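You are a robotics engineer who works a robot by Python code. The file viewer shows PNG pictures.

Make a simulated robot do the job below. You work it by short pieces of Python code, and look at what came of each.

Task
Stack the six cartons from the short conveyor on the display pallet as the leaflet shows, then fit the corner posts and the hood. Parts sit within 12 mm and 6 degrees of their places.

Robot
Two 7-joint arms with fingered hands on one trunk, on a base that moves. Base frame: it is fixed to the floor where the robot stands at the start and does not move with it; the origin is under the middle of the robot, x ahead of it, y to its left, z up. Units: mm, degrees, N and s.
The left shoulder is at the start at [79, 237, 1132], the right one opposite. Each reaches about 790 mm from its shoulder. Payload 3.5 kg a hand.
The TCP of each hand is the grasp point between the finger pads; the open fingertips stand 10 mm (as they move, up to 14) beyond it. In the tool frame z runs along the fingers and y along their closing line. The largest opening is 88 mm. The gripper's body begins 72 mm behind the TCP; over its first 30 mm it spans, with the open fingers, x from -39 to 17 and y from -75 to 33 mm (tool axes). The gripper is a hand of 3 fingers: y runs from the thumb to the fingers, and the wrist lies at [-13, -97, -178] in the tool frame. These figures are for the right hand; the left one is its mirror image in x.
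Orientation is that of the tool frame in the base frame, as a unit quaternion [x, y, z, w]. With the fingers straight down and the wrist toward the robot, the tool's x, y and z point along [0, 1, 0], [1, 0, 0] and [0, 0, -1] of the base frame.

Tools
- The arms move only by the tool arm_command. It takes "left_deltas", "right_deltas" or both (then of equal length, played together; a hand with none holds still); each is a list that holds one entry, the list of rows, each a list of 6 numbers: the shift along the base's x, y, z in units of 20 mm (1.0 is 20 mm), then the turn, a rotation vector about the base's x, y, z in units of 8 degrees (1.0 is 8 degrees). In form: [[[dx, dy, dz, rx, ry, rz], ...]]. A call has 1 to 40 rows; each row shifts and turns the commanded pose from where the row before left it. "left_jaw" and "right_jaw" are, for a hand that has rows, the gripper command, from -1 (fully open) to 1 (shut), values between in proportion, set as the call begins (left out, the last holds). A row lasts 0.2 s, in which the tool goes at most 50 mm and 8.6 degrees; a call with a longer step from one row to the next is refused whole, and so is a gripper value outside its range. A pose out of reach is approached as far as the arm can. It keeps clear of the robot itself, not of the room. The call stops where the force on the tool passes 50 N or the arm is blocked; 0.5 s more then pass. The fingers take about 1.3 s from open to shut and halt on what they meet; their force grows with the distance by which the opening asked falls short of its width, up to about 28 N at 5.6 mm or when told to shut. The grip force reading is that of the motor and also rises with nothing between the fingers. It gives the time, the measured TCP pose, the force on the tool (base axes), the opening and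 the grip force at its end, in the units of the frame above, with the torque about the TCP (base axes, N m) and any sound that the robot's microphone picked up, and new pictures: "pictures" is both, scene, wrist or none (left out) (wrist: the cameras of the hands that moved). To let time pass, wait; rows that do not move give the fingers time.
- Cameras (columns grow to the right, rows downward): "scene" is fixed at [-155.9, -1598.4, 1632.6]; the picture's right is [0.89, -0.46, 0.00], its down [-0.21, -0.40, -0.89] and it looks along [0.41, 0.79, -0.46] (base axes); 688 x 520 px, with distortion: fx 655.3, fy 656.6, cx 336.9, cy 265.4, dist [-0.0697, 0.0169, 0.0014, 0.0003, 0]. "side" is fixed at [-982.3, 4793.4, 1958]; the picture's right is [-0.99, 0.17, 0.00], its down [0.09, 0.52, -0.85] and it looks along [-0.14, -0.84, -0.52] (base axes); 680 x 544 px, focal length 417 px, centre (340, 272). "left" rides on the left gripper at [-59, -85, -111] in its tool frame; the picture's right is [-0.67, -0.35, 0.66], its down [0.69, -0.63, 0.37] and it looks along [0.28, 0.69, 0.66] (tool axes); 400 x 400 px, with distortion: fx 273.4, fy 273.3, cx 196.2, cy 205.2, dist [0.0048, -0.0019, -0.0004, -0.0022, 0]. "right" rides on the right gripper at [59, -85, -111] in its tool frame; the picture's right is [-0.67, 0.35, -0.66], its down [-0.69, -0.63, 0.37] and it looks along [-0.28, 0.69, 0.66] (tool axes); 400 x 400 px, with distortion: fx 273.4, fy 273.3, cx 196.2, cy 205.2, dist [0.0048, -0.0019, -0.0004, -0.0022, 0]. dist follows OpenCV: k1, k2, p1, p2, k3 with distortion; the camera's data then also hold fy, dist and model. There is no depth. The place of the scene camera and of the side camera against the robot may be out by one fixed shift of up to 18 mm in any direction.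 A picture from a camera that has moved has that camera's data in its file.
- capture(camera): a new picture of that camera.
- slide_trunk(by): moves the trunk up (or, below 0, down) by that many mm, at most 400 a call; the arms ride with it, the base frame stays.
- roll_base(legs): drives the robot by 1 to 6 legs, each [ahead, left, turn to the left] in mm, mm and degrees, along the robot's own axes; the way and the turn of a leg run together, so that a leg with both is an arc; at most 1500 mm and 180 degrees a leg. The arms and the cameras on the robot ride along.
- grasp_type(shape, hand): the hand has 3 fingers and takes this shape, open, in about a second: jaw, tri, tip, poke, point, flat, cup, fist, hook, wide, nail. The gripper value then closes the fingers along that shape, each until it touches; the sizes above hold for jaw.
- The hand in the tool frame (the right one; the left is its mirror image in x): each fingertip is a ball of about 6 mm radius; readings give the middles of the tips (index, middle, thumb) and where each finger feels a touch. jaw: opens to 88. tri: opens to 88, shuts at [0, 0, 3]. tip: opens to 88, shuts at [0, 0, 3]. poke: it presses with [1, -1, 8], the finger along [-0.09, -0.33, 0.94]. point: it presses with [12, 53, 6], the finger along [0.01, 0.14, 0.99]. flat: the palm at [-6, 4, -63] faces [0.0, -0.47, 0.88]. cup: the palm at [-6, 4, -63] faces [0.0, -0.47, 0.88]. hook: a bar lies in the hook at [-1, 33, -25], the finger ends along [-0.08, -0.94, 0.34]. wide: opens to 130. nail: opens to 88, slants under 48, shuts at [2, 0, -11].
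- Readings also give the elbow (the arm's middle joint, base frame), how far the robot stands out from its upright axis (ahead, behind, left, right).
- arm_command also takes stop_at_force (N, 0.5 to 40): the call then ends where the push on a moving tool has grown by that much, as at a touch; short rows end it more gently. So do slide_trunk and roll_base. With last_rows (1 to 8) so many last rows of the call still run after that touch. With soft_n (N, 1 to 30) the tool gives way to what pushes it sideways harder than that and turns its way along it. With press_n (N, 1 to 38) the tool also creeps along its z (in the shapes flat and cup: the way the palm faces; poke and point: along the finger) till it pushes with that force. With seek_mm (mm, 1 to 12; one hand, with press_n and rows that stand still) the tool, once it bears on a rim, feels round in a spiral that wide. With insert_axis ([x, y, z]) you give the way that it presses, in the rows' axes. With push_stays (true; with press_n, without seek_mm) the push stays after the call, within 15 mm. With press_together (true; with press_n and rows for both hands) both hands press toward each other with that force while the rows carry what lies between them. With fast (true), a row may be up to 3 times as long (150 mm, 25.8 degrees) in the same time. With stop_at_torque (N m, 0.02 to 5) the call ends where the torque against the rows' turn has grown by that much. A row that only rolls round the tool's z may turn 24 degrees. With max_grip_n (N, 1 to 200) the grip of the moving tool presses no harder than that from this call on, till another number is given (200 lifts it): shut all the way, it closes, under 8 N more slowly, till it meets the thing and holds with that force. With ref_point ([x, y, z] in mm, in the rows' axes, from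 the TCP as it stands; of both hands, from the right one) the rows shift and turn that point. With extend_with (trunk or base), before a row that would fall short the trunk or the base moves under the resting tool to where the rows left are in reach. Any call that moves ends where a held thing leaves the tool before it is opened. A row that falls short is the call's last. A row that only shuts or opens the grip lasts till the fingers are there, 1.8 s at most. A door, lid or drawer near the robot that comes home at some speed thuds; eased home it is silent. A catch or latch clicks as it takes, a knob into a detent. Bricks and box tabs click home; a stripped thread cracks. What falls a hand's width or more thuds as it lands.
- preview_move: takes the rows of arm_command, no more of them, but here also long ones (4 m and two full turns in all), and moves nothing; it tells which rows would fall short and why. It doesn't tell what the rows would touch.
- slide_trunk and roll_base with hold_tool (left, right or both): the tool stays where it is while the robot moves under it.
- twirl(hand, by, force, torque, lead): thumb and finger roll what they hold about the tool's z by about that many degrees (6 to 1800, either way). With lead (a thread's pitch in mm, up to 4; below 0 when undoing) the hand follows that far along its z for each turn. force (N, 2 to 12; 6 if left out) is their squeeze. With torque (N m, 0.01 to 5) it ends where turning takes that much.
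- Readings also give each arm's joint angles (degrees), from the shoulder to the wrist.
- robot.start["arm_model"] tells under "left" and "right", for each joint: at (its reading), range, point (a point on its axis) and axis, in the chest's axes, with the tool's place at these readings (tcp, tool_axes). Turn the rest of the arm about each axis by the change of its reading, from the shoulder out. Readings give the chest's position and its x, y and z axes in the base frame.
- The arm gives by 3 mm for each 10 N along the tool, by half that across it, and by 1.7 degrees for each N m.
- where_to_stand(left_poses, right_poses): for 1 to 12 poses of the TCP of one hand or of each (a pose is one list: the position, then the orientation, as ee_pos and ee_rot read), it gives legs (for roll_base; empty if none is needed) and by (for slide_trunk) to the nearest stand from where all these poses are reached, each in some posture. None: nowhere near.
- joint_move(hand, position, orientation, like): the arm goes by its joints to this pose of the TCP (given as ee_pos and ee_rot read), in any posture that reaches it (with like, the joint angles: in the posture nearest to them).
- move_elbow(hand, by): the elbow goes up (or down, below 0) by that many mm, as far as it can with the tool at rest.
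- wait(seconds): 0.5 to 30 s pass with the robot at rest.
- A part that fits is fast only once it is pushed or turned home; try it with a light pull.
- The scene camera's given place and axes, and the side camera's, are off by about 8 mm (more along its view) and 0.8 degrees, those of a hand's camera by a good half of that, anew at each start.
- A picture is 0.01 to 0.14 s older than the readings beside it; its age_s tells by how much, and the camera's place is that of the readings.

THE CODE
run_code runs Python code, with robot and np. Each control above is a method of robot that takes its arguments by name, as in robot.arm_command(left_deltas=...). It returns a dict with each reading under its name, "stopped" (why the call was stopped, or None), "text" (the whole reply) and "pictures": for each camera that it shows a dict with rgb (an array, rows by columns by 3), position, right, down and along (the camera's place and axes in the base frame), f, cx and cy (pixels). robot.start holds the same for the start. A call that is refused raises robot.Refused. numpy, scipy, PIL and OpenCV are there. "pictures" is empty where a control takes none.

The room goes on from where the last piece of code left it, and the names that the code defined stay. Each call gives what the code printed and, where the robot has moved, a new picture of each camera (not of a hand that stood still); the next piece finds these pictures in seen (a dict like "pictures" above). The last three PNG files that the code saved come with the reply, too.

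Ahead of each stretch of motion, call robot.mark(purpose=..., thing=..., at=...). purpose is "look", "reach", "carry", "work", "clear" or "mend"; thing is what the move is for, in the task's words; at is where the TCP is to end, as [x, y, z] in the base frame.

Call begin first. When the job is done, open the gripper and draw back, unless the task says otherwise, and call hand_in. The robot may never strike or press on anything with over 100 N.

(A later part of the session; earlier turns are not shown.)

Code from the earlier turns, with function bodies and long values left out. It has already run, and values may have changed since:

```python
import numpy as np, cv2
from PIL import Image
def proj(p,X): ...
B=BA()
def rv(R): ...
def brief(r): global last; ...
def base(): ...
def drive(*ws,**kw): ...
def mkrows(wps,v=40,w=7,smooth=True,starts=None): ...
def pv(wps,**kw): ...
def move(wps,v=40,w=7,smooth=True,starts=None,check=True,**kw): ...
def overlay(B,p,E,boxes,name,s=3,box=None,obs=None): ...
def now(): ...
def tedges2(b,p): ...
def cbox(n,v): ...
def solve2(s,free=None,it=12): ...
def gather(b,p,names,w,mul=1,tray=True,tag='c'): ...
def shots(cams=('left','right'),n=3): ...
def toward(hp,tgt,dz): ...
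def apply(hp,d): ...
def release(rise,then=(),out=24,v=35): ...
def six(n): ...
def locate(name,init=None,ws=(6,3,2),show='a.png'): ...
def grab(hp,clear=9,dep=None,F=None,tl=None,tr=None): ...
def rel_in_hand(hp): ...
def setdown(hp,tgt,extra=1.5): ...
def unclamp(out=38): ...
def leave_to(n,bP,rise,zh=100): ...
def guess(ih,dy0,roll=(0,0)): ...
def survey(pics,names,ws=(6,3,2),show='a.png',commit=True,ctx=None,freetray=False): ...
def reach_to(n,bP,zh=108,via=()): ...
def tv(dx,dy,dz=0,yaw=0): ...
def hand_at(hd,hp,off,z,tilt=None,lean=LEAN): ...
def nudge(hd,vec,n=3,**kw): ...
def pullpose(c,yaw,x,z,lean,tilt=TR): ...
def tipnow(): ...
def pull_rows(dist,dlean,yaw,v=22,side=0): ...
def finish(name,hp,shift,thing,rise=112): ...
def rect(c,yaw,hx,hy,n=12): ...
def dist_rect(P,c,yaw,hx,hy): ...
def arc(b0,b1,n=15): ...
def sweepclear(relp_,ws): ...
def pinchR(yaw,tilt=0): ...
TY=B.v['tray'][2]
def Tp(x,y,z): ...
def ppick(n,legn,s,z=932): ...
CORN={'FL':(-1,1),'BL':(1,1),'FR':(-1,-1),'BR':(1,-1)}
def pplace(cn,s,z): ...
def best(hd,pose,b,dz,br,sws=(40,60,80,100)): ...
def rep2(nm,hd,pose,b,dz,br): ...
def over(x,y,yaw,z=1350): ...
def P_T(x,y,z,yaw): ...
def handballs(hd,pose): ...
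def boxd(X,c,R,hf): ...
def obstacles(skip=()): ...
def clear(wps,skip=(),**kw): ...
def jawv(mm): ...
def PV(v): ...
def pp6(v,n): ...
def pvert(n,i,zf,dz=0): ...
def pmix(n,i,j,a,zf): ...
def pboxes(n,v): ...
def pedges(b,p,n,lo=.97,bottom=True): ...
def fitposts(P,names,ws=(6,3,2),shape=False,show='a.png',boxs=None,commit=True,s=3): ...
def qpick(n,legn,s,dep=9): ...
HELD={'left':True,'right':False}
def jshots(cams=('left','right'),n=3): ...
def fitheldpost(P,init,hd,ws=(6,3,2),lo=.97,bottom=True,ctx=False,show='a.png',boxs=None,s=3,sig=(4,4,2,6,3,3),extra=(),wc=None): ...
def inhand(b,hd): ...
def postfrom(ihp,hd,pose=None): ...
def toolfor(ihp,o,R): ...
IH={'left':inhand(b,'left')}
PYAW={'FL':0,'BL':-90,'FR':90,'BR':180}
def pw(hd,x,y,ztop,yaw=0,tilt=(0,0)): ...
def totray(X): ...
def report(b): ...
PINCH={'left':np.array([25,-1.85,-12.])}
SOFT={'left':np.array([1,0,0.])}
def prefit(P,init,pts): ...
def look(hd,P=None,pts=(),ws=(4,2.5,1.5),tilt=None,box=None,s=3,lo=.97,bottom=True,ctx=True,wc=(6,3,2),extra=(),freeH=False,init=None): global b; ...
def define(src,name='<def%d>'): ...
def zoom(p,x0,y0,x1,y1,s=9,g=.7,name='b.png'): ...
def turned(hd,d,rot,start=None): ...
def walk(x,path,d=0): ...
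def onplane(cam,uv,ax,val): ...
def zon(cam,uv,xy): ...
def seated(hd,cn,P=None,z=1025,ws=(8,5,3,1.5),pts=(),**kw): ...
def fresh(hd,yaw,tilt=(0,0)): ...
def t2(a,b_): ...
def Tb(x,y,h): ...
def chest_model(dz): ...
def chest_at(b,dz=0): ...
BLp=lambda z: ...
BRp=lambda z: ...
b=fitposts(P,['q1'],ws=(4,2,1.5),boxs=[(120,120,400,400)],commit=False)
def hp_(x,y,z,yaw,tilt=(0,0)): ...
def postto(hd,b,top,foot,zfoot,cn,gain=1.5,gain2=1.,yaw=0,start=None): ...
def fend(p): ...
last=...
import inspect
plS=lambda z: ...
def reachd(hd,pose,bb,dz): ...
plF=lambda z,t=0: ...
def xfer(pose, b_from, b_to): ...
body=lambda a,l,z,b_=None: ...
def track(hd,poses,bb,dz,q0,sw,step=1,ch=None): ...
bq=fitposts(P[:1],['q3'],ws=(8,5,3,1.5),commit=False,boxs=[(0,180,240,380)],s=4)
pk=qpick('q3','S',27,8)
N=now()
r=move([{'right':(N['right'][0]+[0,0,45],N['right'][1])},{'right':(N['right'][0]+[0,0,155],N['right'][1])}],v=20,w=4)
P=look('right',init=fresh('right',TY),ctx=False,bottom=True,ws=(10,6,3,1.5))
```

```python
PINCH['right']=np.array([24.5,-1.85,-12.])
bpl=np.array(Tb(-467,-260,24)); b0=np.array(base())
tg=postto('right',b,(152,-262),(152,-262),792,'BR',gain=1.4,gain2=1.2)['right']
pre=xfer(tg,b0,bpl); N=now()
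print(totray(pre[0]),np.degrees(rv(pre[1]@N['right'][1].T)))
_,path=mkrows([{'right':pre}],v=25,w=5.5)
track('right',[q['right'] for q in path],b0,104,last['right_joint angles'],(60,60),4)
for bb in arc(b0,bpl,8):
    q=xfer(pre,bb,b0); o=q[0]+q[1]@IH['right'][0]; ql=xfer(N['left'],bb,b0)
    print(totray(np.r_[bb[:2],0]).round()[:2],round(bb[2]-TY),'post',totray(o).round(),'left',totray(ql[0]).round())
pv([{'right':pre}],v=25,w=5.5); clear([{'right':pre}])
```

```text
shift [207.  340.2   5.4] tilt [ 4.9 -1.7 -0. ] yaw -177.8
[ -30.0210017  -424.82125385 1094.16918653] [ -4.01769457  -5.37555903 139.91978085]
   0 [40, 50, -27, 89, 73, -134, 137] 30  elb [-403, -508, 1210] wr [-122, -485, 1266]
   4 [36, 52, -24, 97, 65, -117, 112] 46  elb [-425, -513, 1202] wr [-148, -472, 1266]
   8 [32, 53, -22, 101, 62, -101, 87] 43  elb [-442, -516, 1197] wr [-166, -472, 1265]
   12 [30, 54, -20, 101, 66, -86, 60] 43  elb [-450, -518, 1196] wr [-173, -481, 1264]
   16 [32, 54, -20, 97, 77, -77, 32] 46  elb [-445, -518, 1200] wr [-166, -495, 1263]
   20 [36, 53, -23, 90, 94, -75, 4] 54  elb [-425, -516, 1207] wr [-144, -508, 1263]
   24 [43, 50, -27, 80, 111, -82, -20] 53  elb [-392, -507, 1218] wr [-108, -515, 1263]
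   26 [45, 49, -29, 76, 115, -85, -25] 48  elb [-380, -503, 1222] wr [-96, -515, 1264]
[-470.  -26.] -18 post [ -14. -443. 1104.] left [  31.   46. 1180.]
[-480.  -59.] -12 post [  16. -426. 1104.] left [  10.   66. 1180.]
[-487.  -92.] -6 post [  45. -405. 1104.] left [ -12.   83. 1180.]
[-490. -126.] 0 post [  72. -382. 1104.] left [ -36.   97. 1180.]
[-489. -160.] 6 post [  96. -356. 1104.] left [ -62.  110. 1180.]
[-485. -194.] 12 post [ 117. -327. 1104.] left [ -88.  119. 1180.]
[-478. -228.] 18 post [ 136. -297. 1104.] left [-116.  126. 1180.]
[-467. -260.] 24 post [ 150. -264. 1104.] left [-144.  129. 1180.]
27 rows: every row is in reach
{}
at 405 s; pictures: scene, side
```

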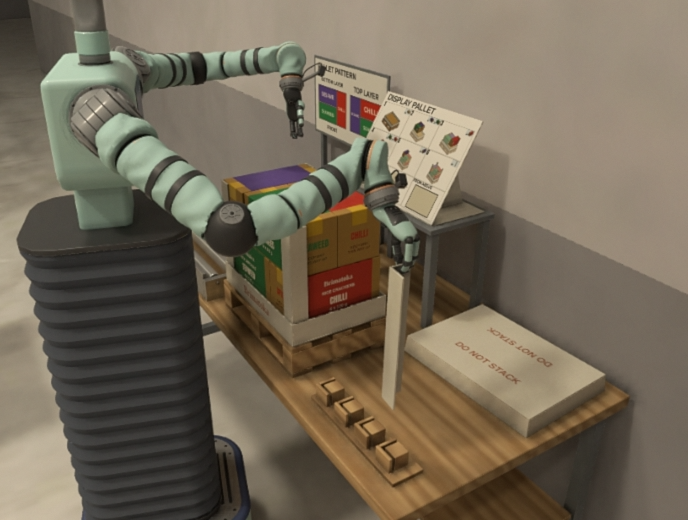

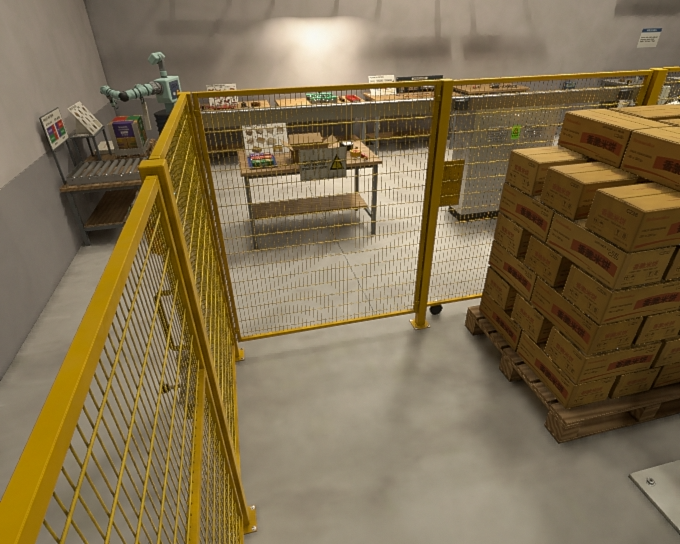

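```python
r=move([{'right':pre}],v=25,w=5.5)
r=drive(bpl)
P=look('right',tilt=(0,0),ws=(10,6,3,1.5),wc=(8,5,3,2))
```

```text
t 411.1 stopped: None base [31.5, -166.2, -13.6] chest [8.7, -157.4, 1333.8]
  l [525.2, -55.0, 1180.3] F [0.5, -0.9, 0.4] T [-0.01, -0.01, 0.01] q [53, 68, -42, 95, -104, 104, -85] elb [342, 255, 1302]
  r [501.7, -526.8, 1095.2] F [0.3, -0.1, -0.1] T [0.02, 0.0, 0.0] q [45, 48, -27, 77, 115, -86, -24] elb [158, -630, 1219]
  | right_touch: [[5.1, 1.2, 2.1], [-9.3, 1.2, 3.8], [-1.4, -3.0, 3.1]]
  | right joints allow a turn about the tool's z of: [140.0, -70.0]
   err r [0.6 2.6 1. ] [ 0.2 -0.   0. ]
t 413.7 stopped: None base [53.2, -391.9, 28.9] chest [32.2, -404.6, 1334.9]
  l [346.5, 21.6, 1177.9] F [-1.0, 0.7, 0.1] T [-0.01, 0.0, 0.01] q [53, 68, -42, 95, -104, 104, -85] elb [4, 129, 1303]
  r [645.7, -344.3, 1095.0] F [-0.1, -0.1, -0.3] T [-0.02, 0.0, 0.01] q [45, 48, -27, 77, 115, -86, -24] elb [461, -656, 1220]
  | right_touch: [[7.9, 1.4, 2.1], [-9.4, 0.4, 3.3], [-0.7, -3.3, 3.6]]
in hand: tcp in post [26.4 -4.6 -9.3] rot [-87.72   1.46  -3.67] (67, 0.16, 0.0) [ 44.4   3.7 312. ]
cam [-2.4  3.6 -4.3  0.   0.  -0.3] (117, 0.43, 0.0) world-reading [ 0.2 -6.2 -0.9]
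 TRAY top [ 154.6 -262.6 1103.3] foot [ 153.3 -255.5  791.4] footS [ 108.9 -255.3  791.6] footF [ 153.4 -211.1  792.4] yaw -0.22
at 414 s; pictures: scene, right, left, side, a.png
```

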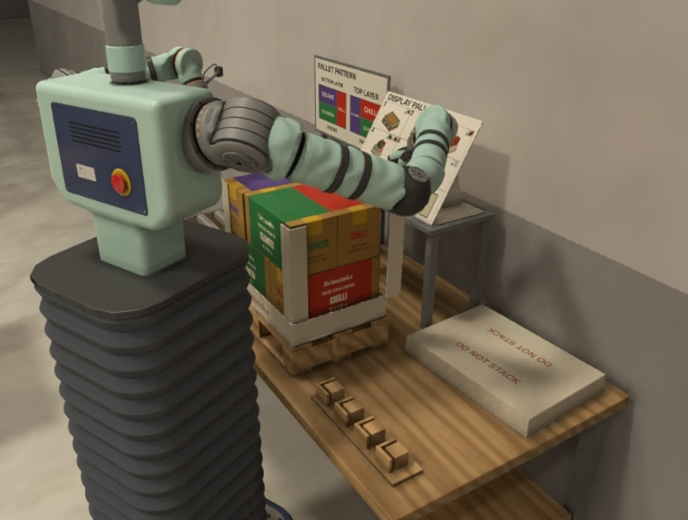

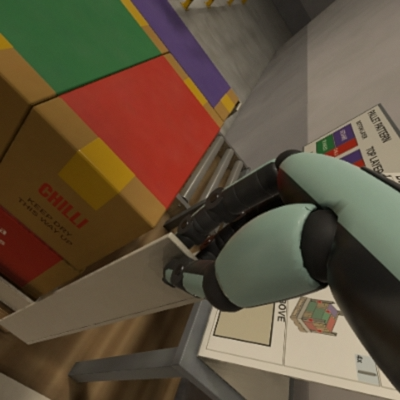

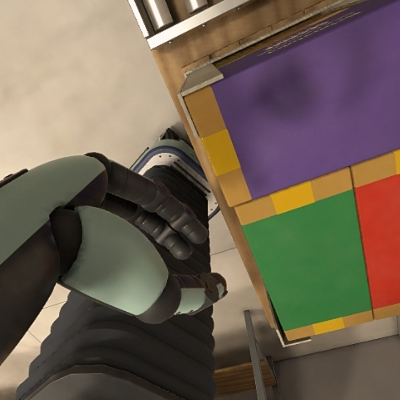

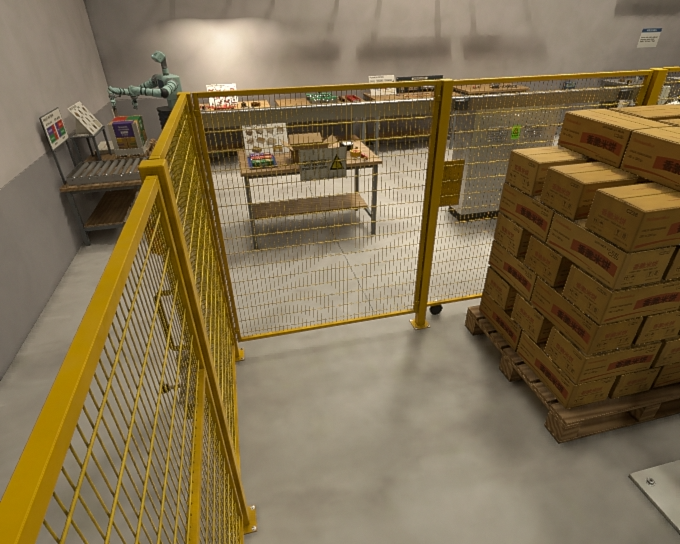

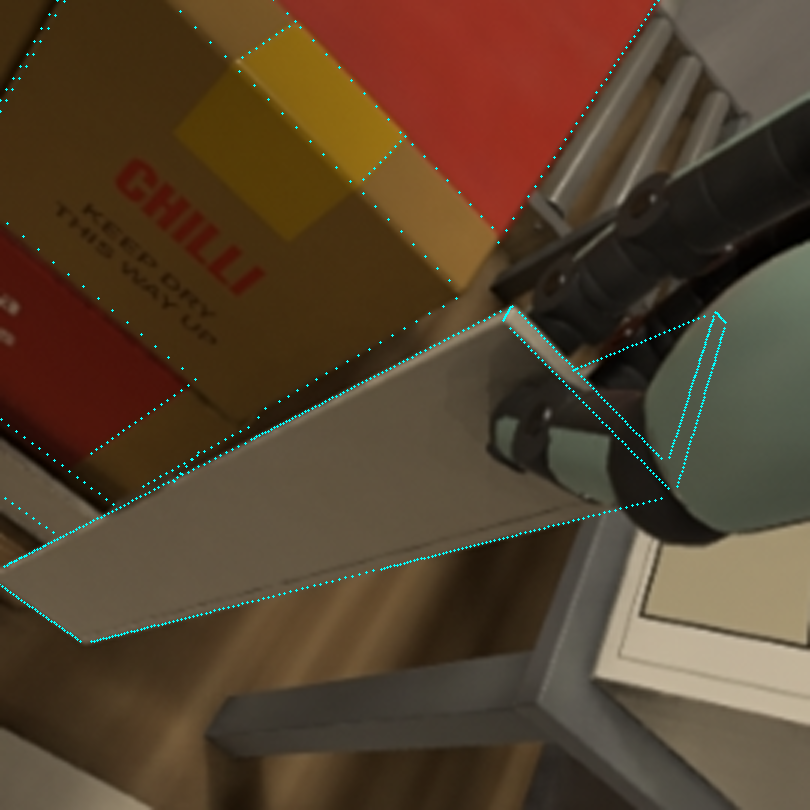

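```python
w1=postto('right',b,(146,-212),(146,-212),788,'BR',gain=1.1,gain2=1.)
w2=postto('right',b,(138.5,-201),(138.5,-200),782,'BR',gain=1.1,gain2=1.)
r=move([w1,w2],v=13,w=3,stop_at_force=6)
P=look('right',ws=(6,3,1.5),wc=(6,3,2))
S=shots(('scene',),5)[0]
Image.fromarray(np.hstack([overlay(b,S,pedges(b,S,'hq',.97,True)+tedges2(b,S),pboxes('hq',b.v),None,7,(345,195,405,335)),zoom(S,345,195,405,335,s=7,name=None)])).save('b.png')
```

```text
shift [-12.5  49.4  -3.5] tilt [-1.4 -0.3  0. ] yaw 0.2
 shift [-20.8  59.8  -9.4] tilt [-1.2 -0.3  0. ] yaw 0.2
t 416.7 stopped: None base [53.2, -391.8, 28.8] chest [32.6, -404.2, 1334.2]
  l [345.9, 19.7, 1178.1] F [0.3, -0.4, 0.2] T [-0.01, -0.04, 0.01] q [53, 68, -42, 95, -104, 104, -85] elb [4, 129, 1303]
  r [625.2, -286.2, 1086.0] F [-0.4, 0.2, 0.2] T [-0.01, 0.02, -0.01] q [49, 42, -32, 77, 107, -83, -19] elb [466, -619, 1215]
  | right_touch: [[4.9, 2.3, 2.8], [-10.1, 0.7, 2.6], [-0.4, -2.0, 2.5]]
  | right joints allow a turn about the tool's z of: [140.0, -60.0]
   err r [ 0.3 -1.7  0.4] [-0.1  0.3 -0.1]
in hand: tcp in post [26.  -5.1 -8.6] rot [-83.58   1.38  -3.96] (70, 0.24, 0.0) [ 44.4   3.7 312. ]
cam [-2.8  2.4 -4.5  0.  -0.1 -0.3] (92, 0.43, 0.0) world-reading [-0.7 -5.8 -0.1]
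 TRAY top [ 137.2 -204.6 1094.4] foot [ 135.4 -205.   782.5] footS [  91.1 -201.7  782.7] footF [ 138.7 -160.7  782.4] yaw -4.31
at 417 s; pictures: scene, right, side, a.png, b.png
```

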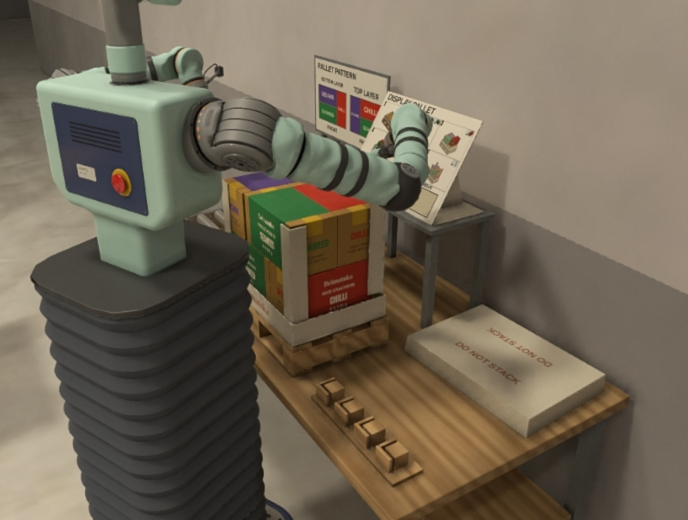

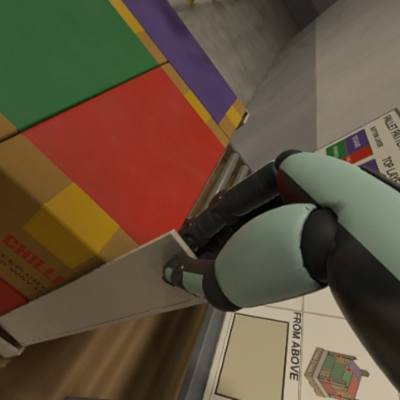

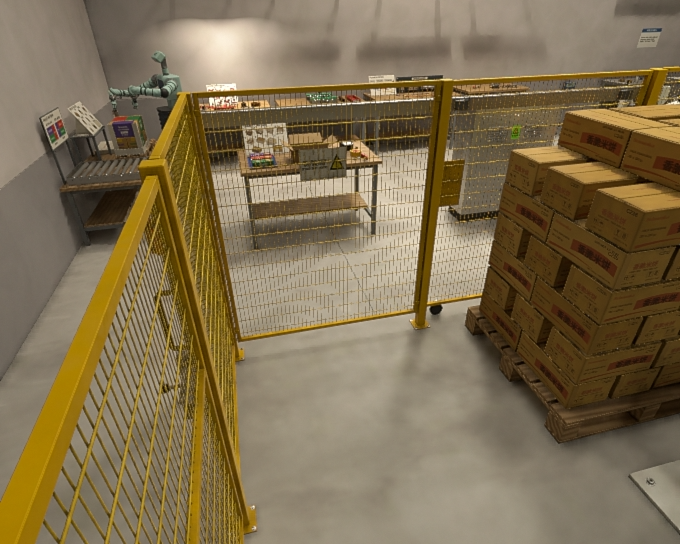

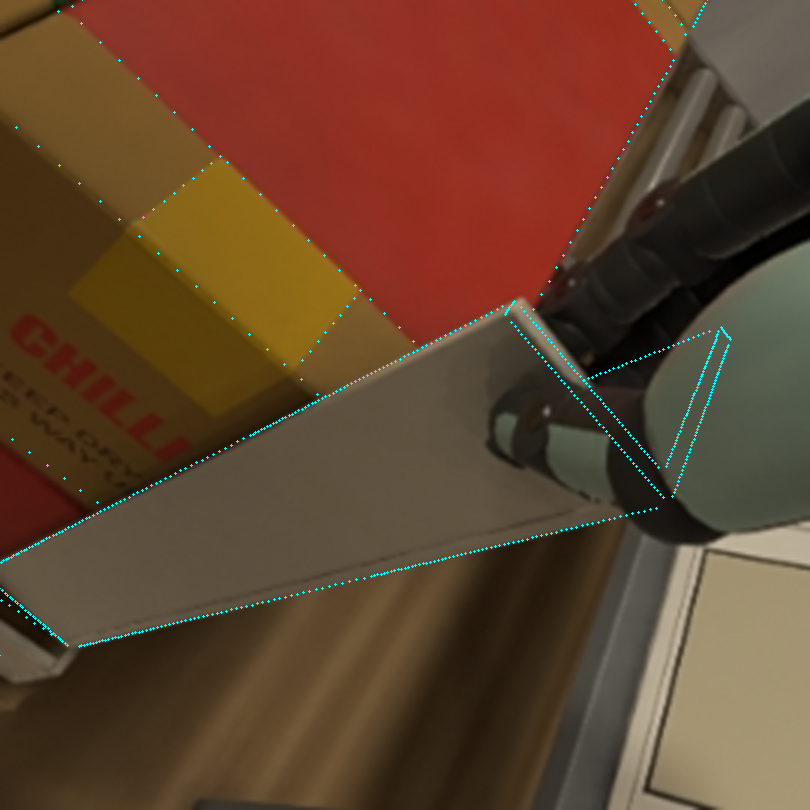

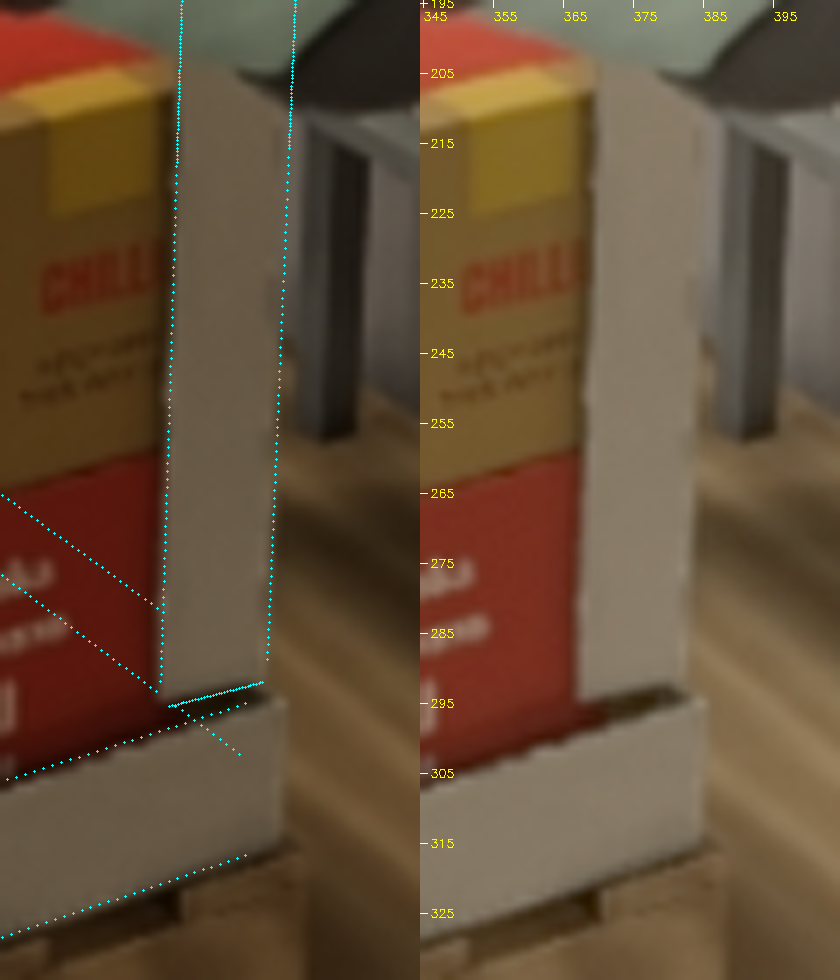

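```python
Image.fromarray(np.hstack([zoom(P[0],155,215,215,285,s=11,name=None),zoom(P[0],0,300,60,370,s=11,g=.55,name=None)])).save('b.png')
```

```text
at 417 s; pictures: b.png
```

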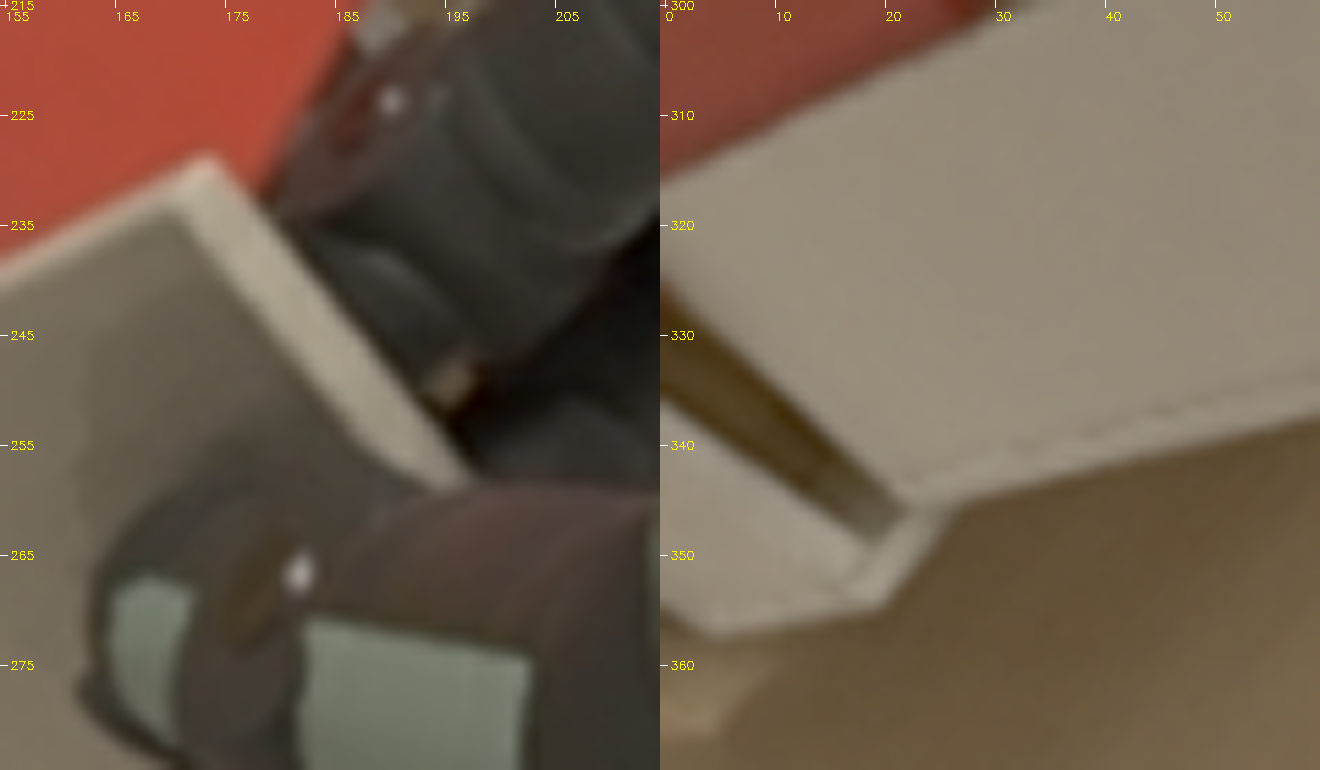

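```python
P=look('right',P,pts=[(1,0,(170,233)),(2,0,(173.7,228.5)),(0,1,(22.5,346.2))],ws=(2,1.5,1.2),wc=(3,2),box=(0,200,230,380),s=4)
bb_=b
# rim inner corner and edges in the same picture
for nm,X in [('rim in corner',Tp(137.85,-203.35,774.3)),('rim out',Tp(141.6,-207.1,774.3)),('rim in 100',Tp(100,-203.35,774.3))]:
    print(nm,proj(b.cam(P[0]),X))
```

```text
in hand: tcp in post [26.1 -4.9 -8.2] rot [-83.3    1.37  -3.97] (70, 0.22, 0.0) [ 44.4   3.7 312. ]
cam [-2.7  2.4 -4.6  0.  -0.1 -0.3] (91, 0.42, 0.0) world-reading [-0.7 -5.9 -0. ]
 TRAY top [ 137.3 -204.6 1094.1] foot [ 135.5 -205.1  782.1] footS [  91.2 -201.5  782.3] footF [ 139.  -160.8  782. ] yaw -4.59
rim in corner [[ 23.87400424 345.86784179]]
rim out [[ 23.9649069  350.62295197]]
rim in 100 [[ -2.65326831 327.71935738]]
at 417 s; pictures: a.png
```

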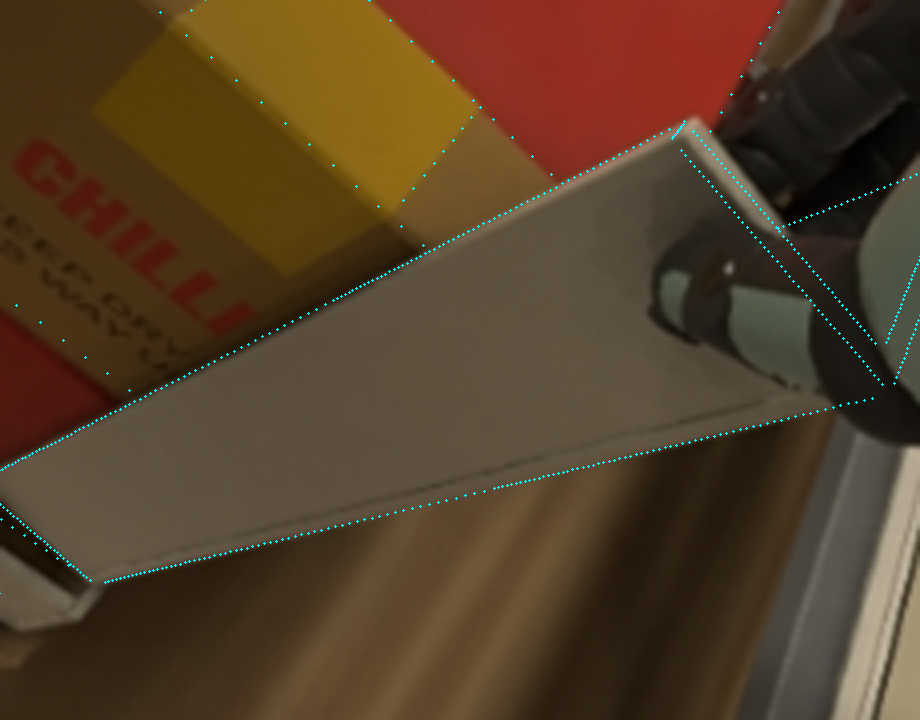

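```python
JRs=np.array([[400,182],[348,156],[298,146],[280,158],[215,193],[181,226],[181,232],[200,254],[186,256],[172,254],[164,256],[155,270],[162,286],[200,296],[240,312],[270,308],[340,285],[400,380]])
define('''
def look2(hd,P=None,pts=(),cpts=(),ws=(3,2,1.2),wc=(4,2.5,1.5),box=None,s=4,bottom=True,tilt=None,init=None,lo=.97):
    global b
    P=P or jshots((hd,),n=5); p=P[0]; p['poly']=[{'left':(JL,JLs),'right':(JR,JRs)}[hd][int(HELD[hd])]]
    a=sub(B); pt,Rh=now()[hd]; i0=postfrom(IH[hd],hd) if init is None else np.array(init,float)
    if tilt is not None:
        R=R6d(i0); pin=i0[:3]+R@PINCH[hd]; i0[4:]=tilt; i0[:3]=pin-R6d(i0)@PINCH[hd]
    own(a,p,p['own']); a.par('hq',i0); a.pr['hq']=(i0.copy(),np.array([2,2,1.5,4,4,4]))
    for i,zf,uv in pts: a.pt(p,pvert('hq',i,zf),uv,.3)
    if pts: a.solve(['hq'])
    man=list(a.obs)
    for w in ws:
        E=pedges(a,p,'hq',lo,bottom); a.obs=man+find_edges(a,p,E,pboxes('hq',a.v)+(twalls(a.v) if not bottom else []),w); a.solve(['hq'])
    IH[hd]=inhand(a,hd); c0=a.cam(p); o,R=pp6(a.v,'hq')
    print('in hand',(R.T@(pt-o)).round(1),Rot.from_matrix(R.T@Rh@R0.T).as_euler('zyx',degrees=True).round(2),a.stat)
    b=sub(B); own(b,p,p['own']); b.par(p['own'],np.zeros(6),[4,4,4,.8,.8,.8]); b.v[p['own']]=OWN.get(hd,np.zeros(6)).copy()
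    for X,uv in cpts: b.pt(p,(lambda X:lambda v:X)(X),uv,.15)
    man=list(b.obs)
    def follow():
        c1=b.cam(p); M=Rm(c1).T@Rm(c0); o1=c1['position']+M@(o-c0['position']); R1=M@R
        y=np.degrees(np.arctan2(R1[1,0],R1[0,0])); b.v['hq']=np.r_[o1,y,np.degrees(rv(Rz(-y)@R1))[:2]]
    cb=twalls(b.v)+[cbox(n,b.v) for n in PLACED]
    for w in wc:
        follow(); fat=[(c,Rr,hf+1.5) for c,Rr,hf in pboxes('hq',b.v)]
        Ec=tedges2(b,p)+sum([cedges2(b,p,n) for n in PLACED],[]); b.obs=man+find_edges(b,p,Ec,cb+fat,w); b.solve([p['own']])
    follow(); OWN[hd]=b.v[p['own']].copy(); print('cam',OWN[hd].round(1),b.stat,[(proj(b.cam(p),X)[0]-uv).round(1).tolist() for X,uv in cpts])
    Image.fromarray(overlay(b,bright(p,.75),pedges(b,p,'hq',lo,bottom)+Ec,pboxes('hq',b.v)+cb,None,s,box or ((130,130,400,400) if hd=='left' else (0,120,260,380)))).save('a.png')
    report(b); return P
''')
P=look2('right',P,pts=[(1,0,(170,233)),(2,0,(173.7,228.5)),(0,1,(22.5,346.2))],cpts=[(Tp(141.35,-206.85,774.3),(20,354.3)),(Tp(141.35,-206.85,712),(4.5,357))],box=(0,60,260,380),s=3)
```

```text
in hand [26.8 -3.3 -8. ] [-81.79   1.4   -4.26] (84, 0.23, 0.0)
cam [-5.8  2.7 -1.3 -0.3 -0.7 -0.1] (95, 0.72, 0.01) [[0.1, -0.5], [0.1, 0.0]]
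 TRAY top [ 137.6 -201.6 1090.9] foot [ 136.9 -200.3  778.9] footS [  92.7 -195.7  779.1] footF [ 141.5 -156.1  779.1] yaw -6.01
at 417 s; pictures: a.png
```

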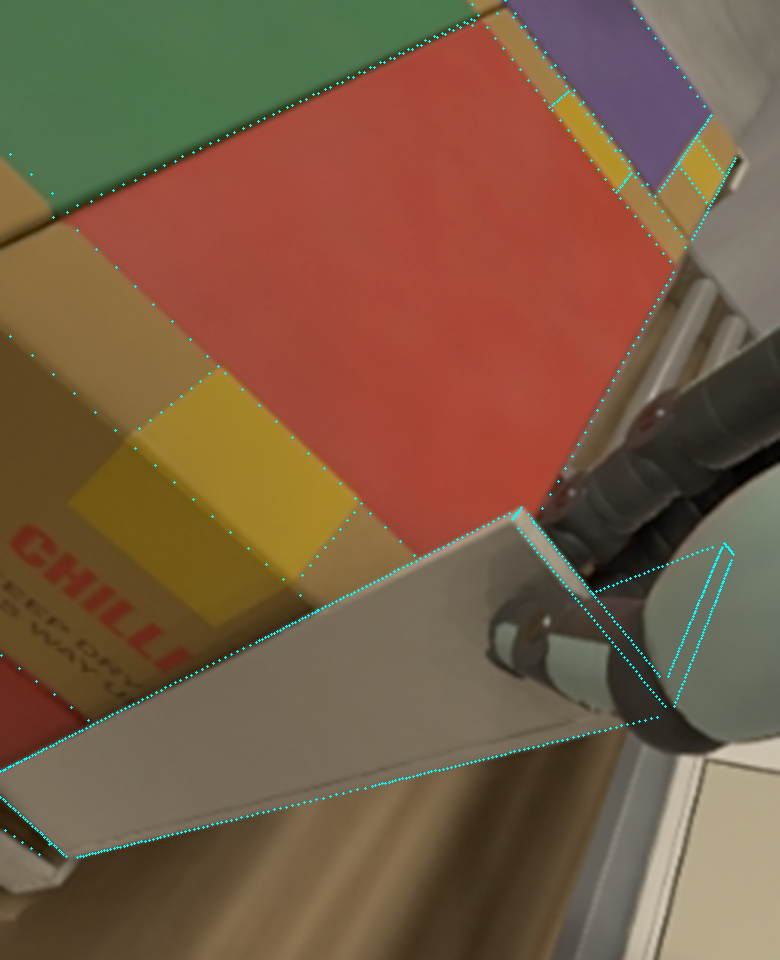

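```python
robot.mark(purpose='work',thing='corner post (back right)',at=Tp(111,-201,1040).round().tolist())
w1=postto('right',b,(137.3,-201.3),(136.2,-200.3),777.5,'BR',gain=1.,gain2=1.,yaw=0.3)
r=move([w1],v=6,w=2.5,stop_at_force=6)
P=jshots(('right',),n=5)
Image.fromarray(np.hstack([zoom(P[0],155,215,215,285,s=11,name=None),zoom(P[0],0,300,60,370,s=11,g=.55,name=None)])).save('b.png')
P=look2('right',P,box=(0,60,260,380),s=3)
```

```text
shift [-0.5 -2.5 -1.4] tilt [-0.  0.  0.] yaw 6.3
t 418.1 stopped: None base [53.2, -391.8, 28.8] chest [32.7, -404.2, 1334.2]
  l [346.0, 19.7, 1178.1] F [-1.0, 0.4, -0.1] T [0.01, 0.01, 0.02] q [53, 68, -42, 95, -104, 104, -85] elb [4, 129, 1303]
  r [626.2, -288.5, 1084.8] F [0.0, 0.2, -1.5] T [-0.01, 0.01, -0.01] q [50, 41, -31, 72, 113, -87, -26] elb [469, -607, 1218]
  | right_touch: [[5.4, 1.8, 3.4], [-9.3, -0.1, 2.8], [-0.3, -2.9, 3.8]]
  | right joints allow a turn about the tool's z of: [140.0, -50.0]
   err r [1.5 0.2 0.2] [ 0.3  0.  -0.1]
in hand [26.6 -3.1 -6.4] [-86.18   2.94  -5.01] (64, 0.34, 0.0)
cam [-4.4  3.2 -3.5  0.2 -0.2 -0.2] (102, 0.46, 0.0) []
 TRAY top [ 140.1 -201.4 1088.4] foot [ 131.7 -207.5  776.6] footS [  87.5 -211.   777.8] footF [ 128.2 -163.3  775.8] yaw 4.54
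at 418 s; pictures: scene, right, side, b.png, a.png
```

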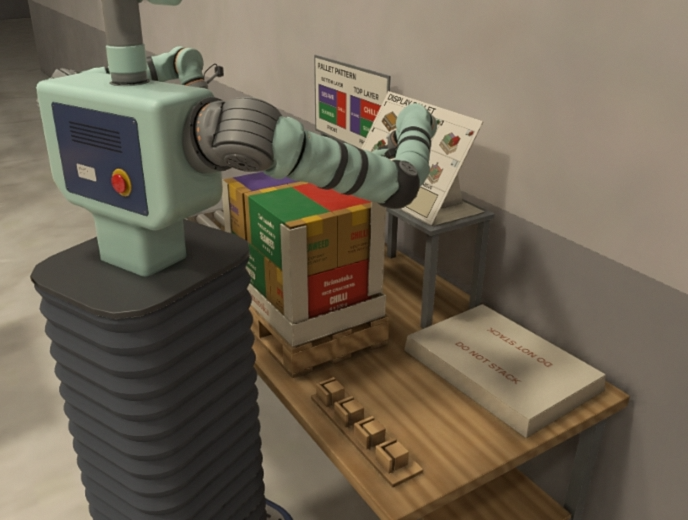

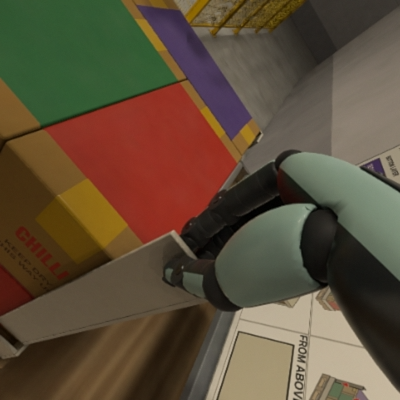

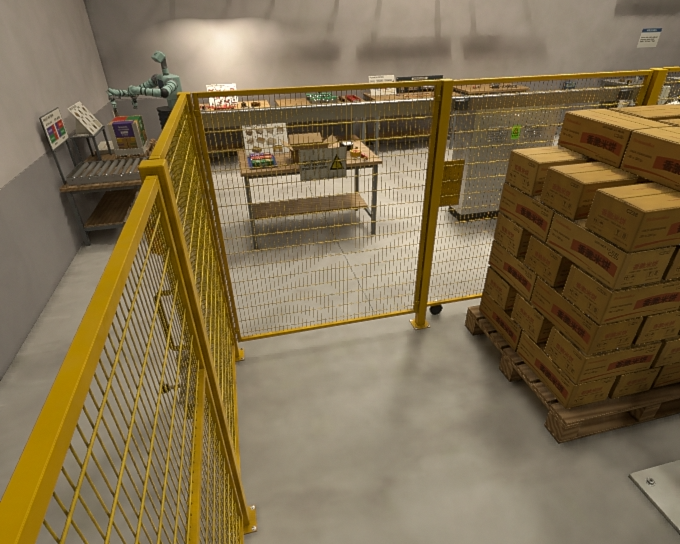

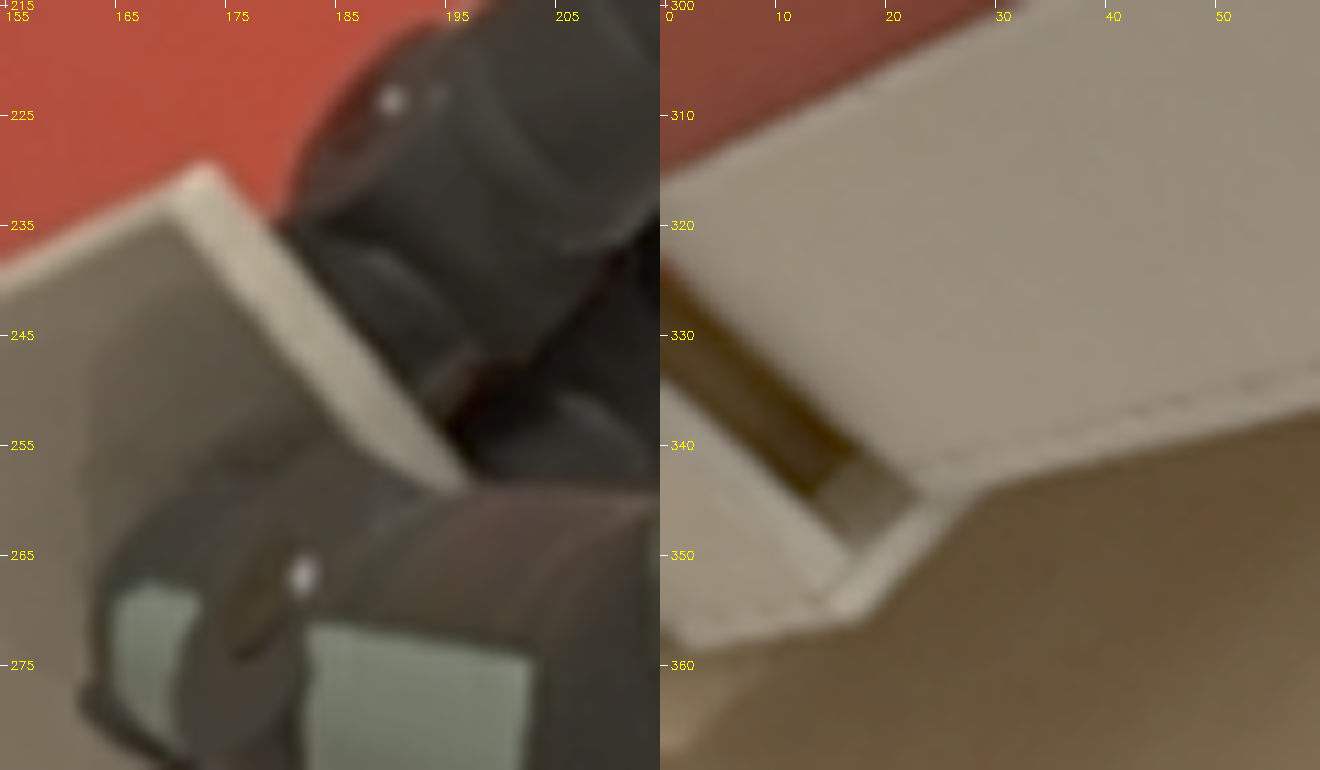

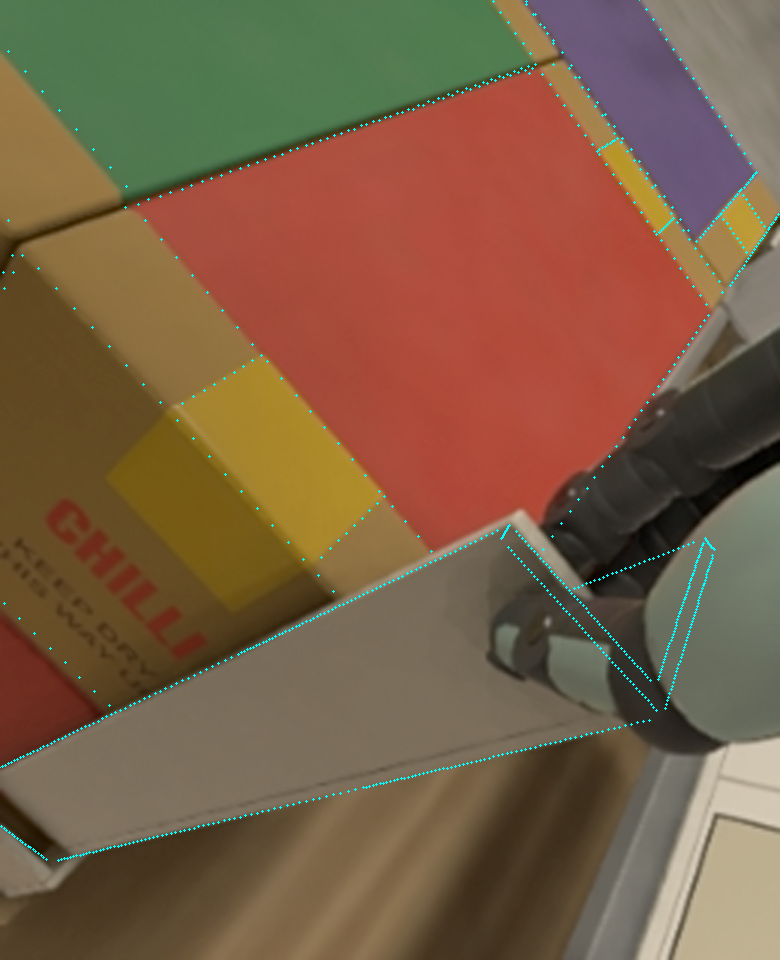

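```python
P=look2('right',P,init=fresh('right',TY+180),pts=[(1,0,(169.9,233.5)),(2,0,(173.7,229)),(0,1,(23.3,344.6))],cpts=[(Tp(141.35,-206.85,774.3),(17.7,355.5)),(Tp(141.35,-206.85,712),(2.5,358.5)),(Tp(137.85,-203.35,774.3),(16.7,349.9))],ws=(1.5,1.2),box=(0,60,260,380),s=3)
S=shots(('scene',),5)[0]
zoom(S,355,275,395,325,s=16)
```

```text
in hand [25.8 -2.4 -9.2] [-81.9    1.62  -3.94] (84, 0.13, 0.0)
cam [-7.7  3.3 -0.4 -0.1 -0.8 -0. ] (108, 0.68, 0.02) [[0.4, -0.3], [0.0, -0.0], [1.9, 0.6]]
 TRAY top [ 138.2 -200.8 1088.8] foot [ 136.9 -196.8  776.8] footS [  92.5 -197.   777. ] footF [ 136.7 -152.4  777.4] yaw 0.23
at 418 s; pictures: a.png, b.png
```

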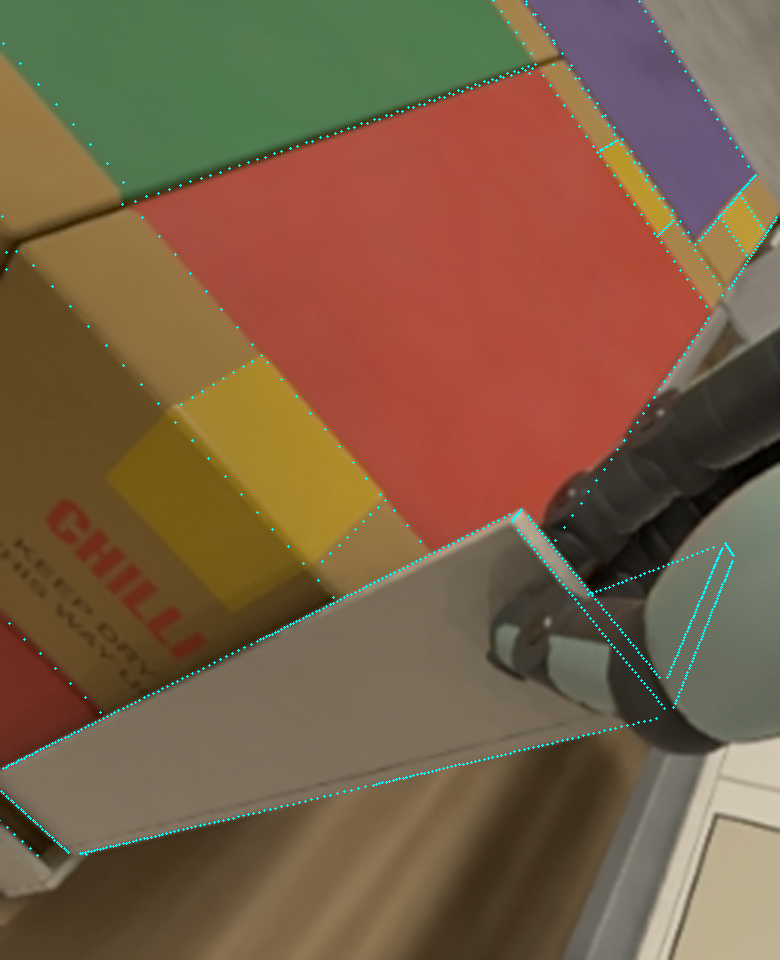

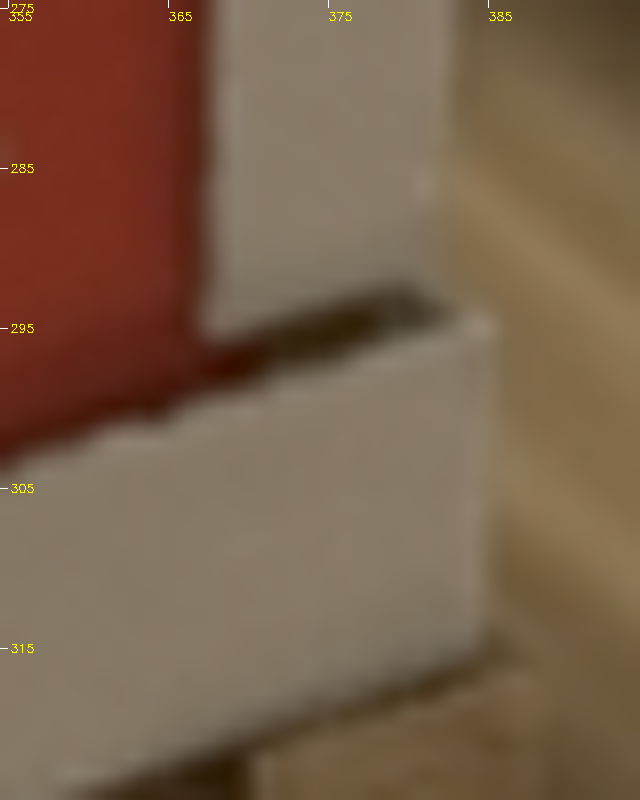

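```python
r=move([turned('right',(-1.0,0,-2),(0,0.2,0)),turned('right',(-1.0,0,-17),(0,0.2,0))],v=6,w=2.5,stop_at_force=5)
P=jshots(('right',),n=5)
Image.fromarray(np.hstack([zoom(P[0],155,215,215,285,s=11,name=None),zoom(P[0],0,300,60,370,s=11,g=.55,name=None)])).save('b.png')
```

```text
t 419.5 stopped: None base [53.2, -391.8, 28.8] chest [32.6, -404.2, 1334.2]
  l [346.0, 19.7, 1178.1] F [0.1, 0.0, 0.1] T [0.0, 0.02, 0.04] q [53, 68, -42, 95, -104, 104, -85] elb [4, 129, 1303]
  r [624.7, -288.8, 1067.5] F [0.0, -0.1, -0.5] T [0.0, 0.0, 0.02] q [49, 40, -31, 72, 111, -86, -28] elb [465, -606, 1208]
  | right_touch: [[4.5, 2.2, 3.2], [-6.6, 0.9, 4.0], [-0.3, -2.5, 2.3]]
  | right joints allow a turn about the tool's z of: [160.0, -50.0]
   err r [-0.5 -0.2 -0.3] [ 0.  -0.2  0. ]
at 420 s; pictures: scene, right, side, b.png
```

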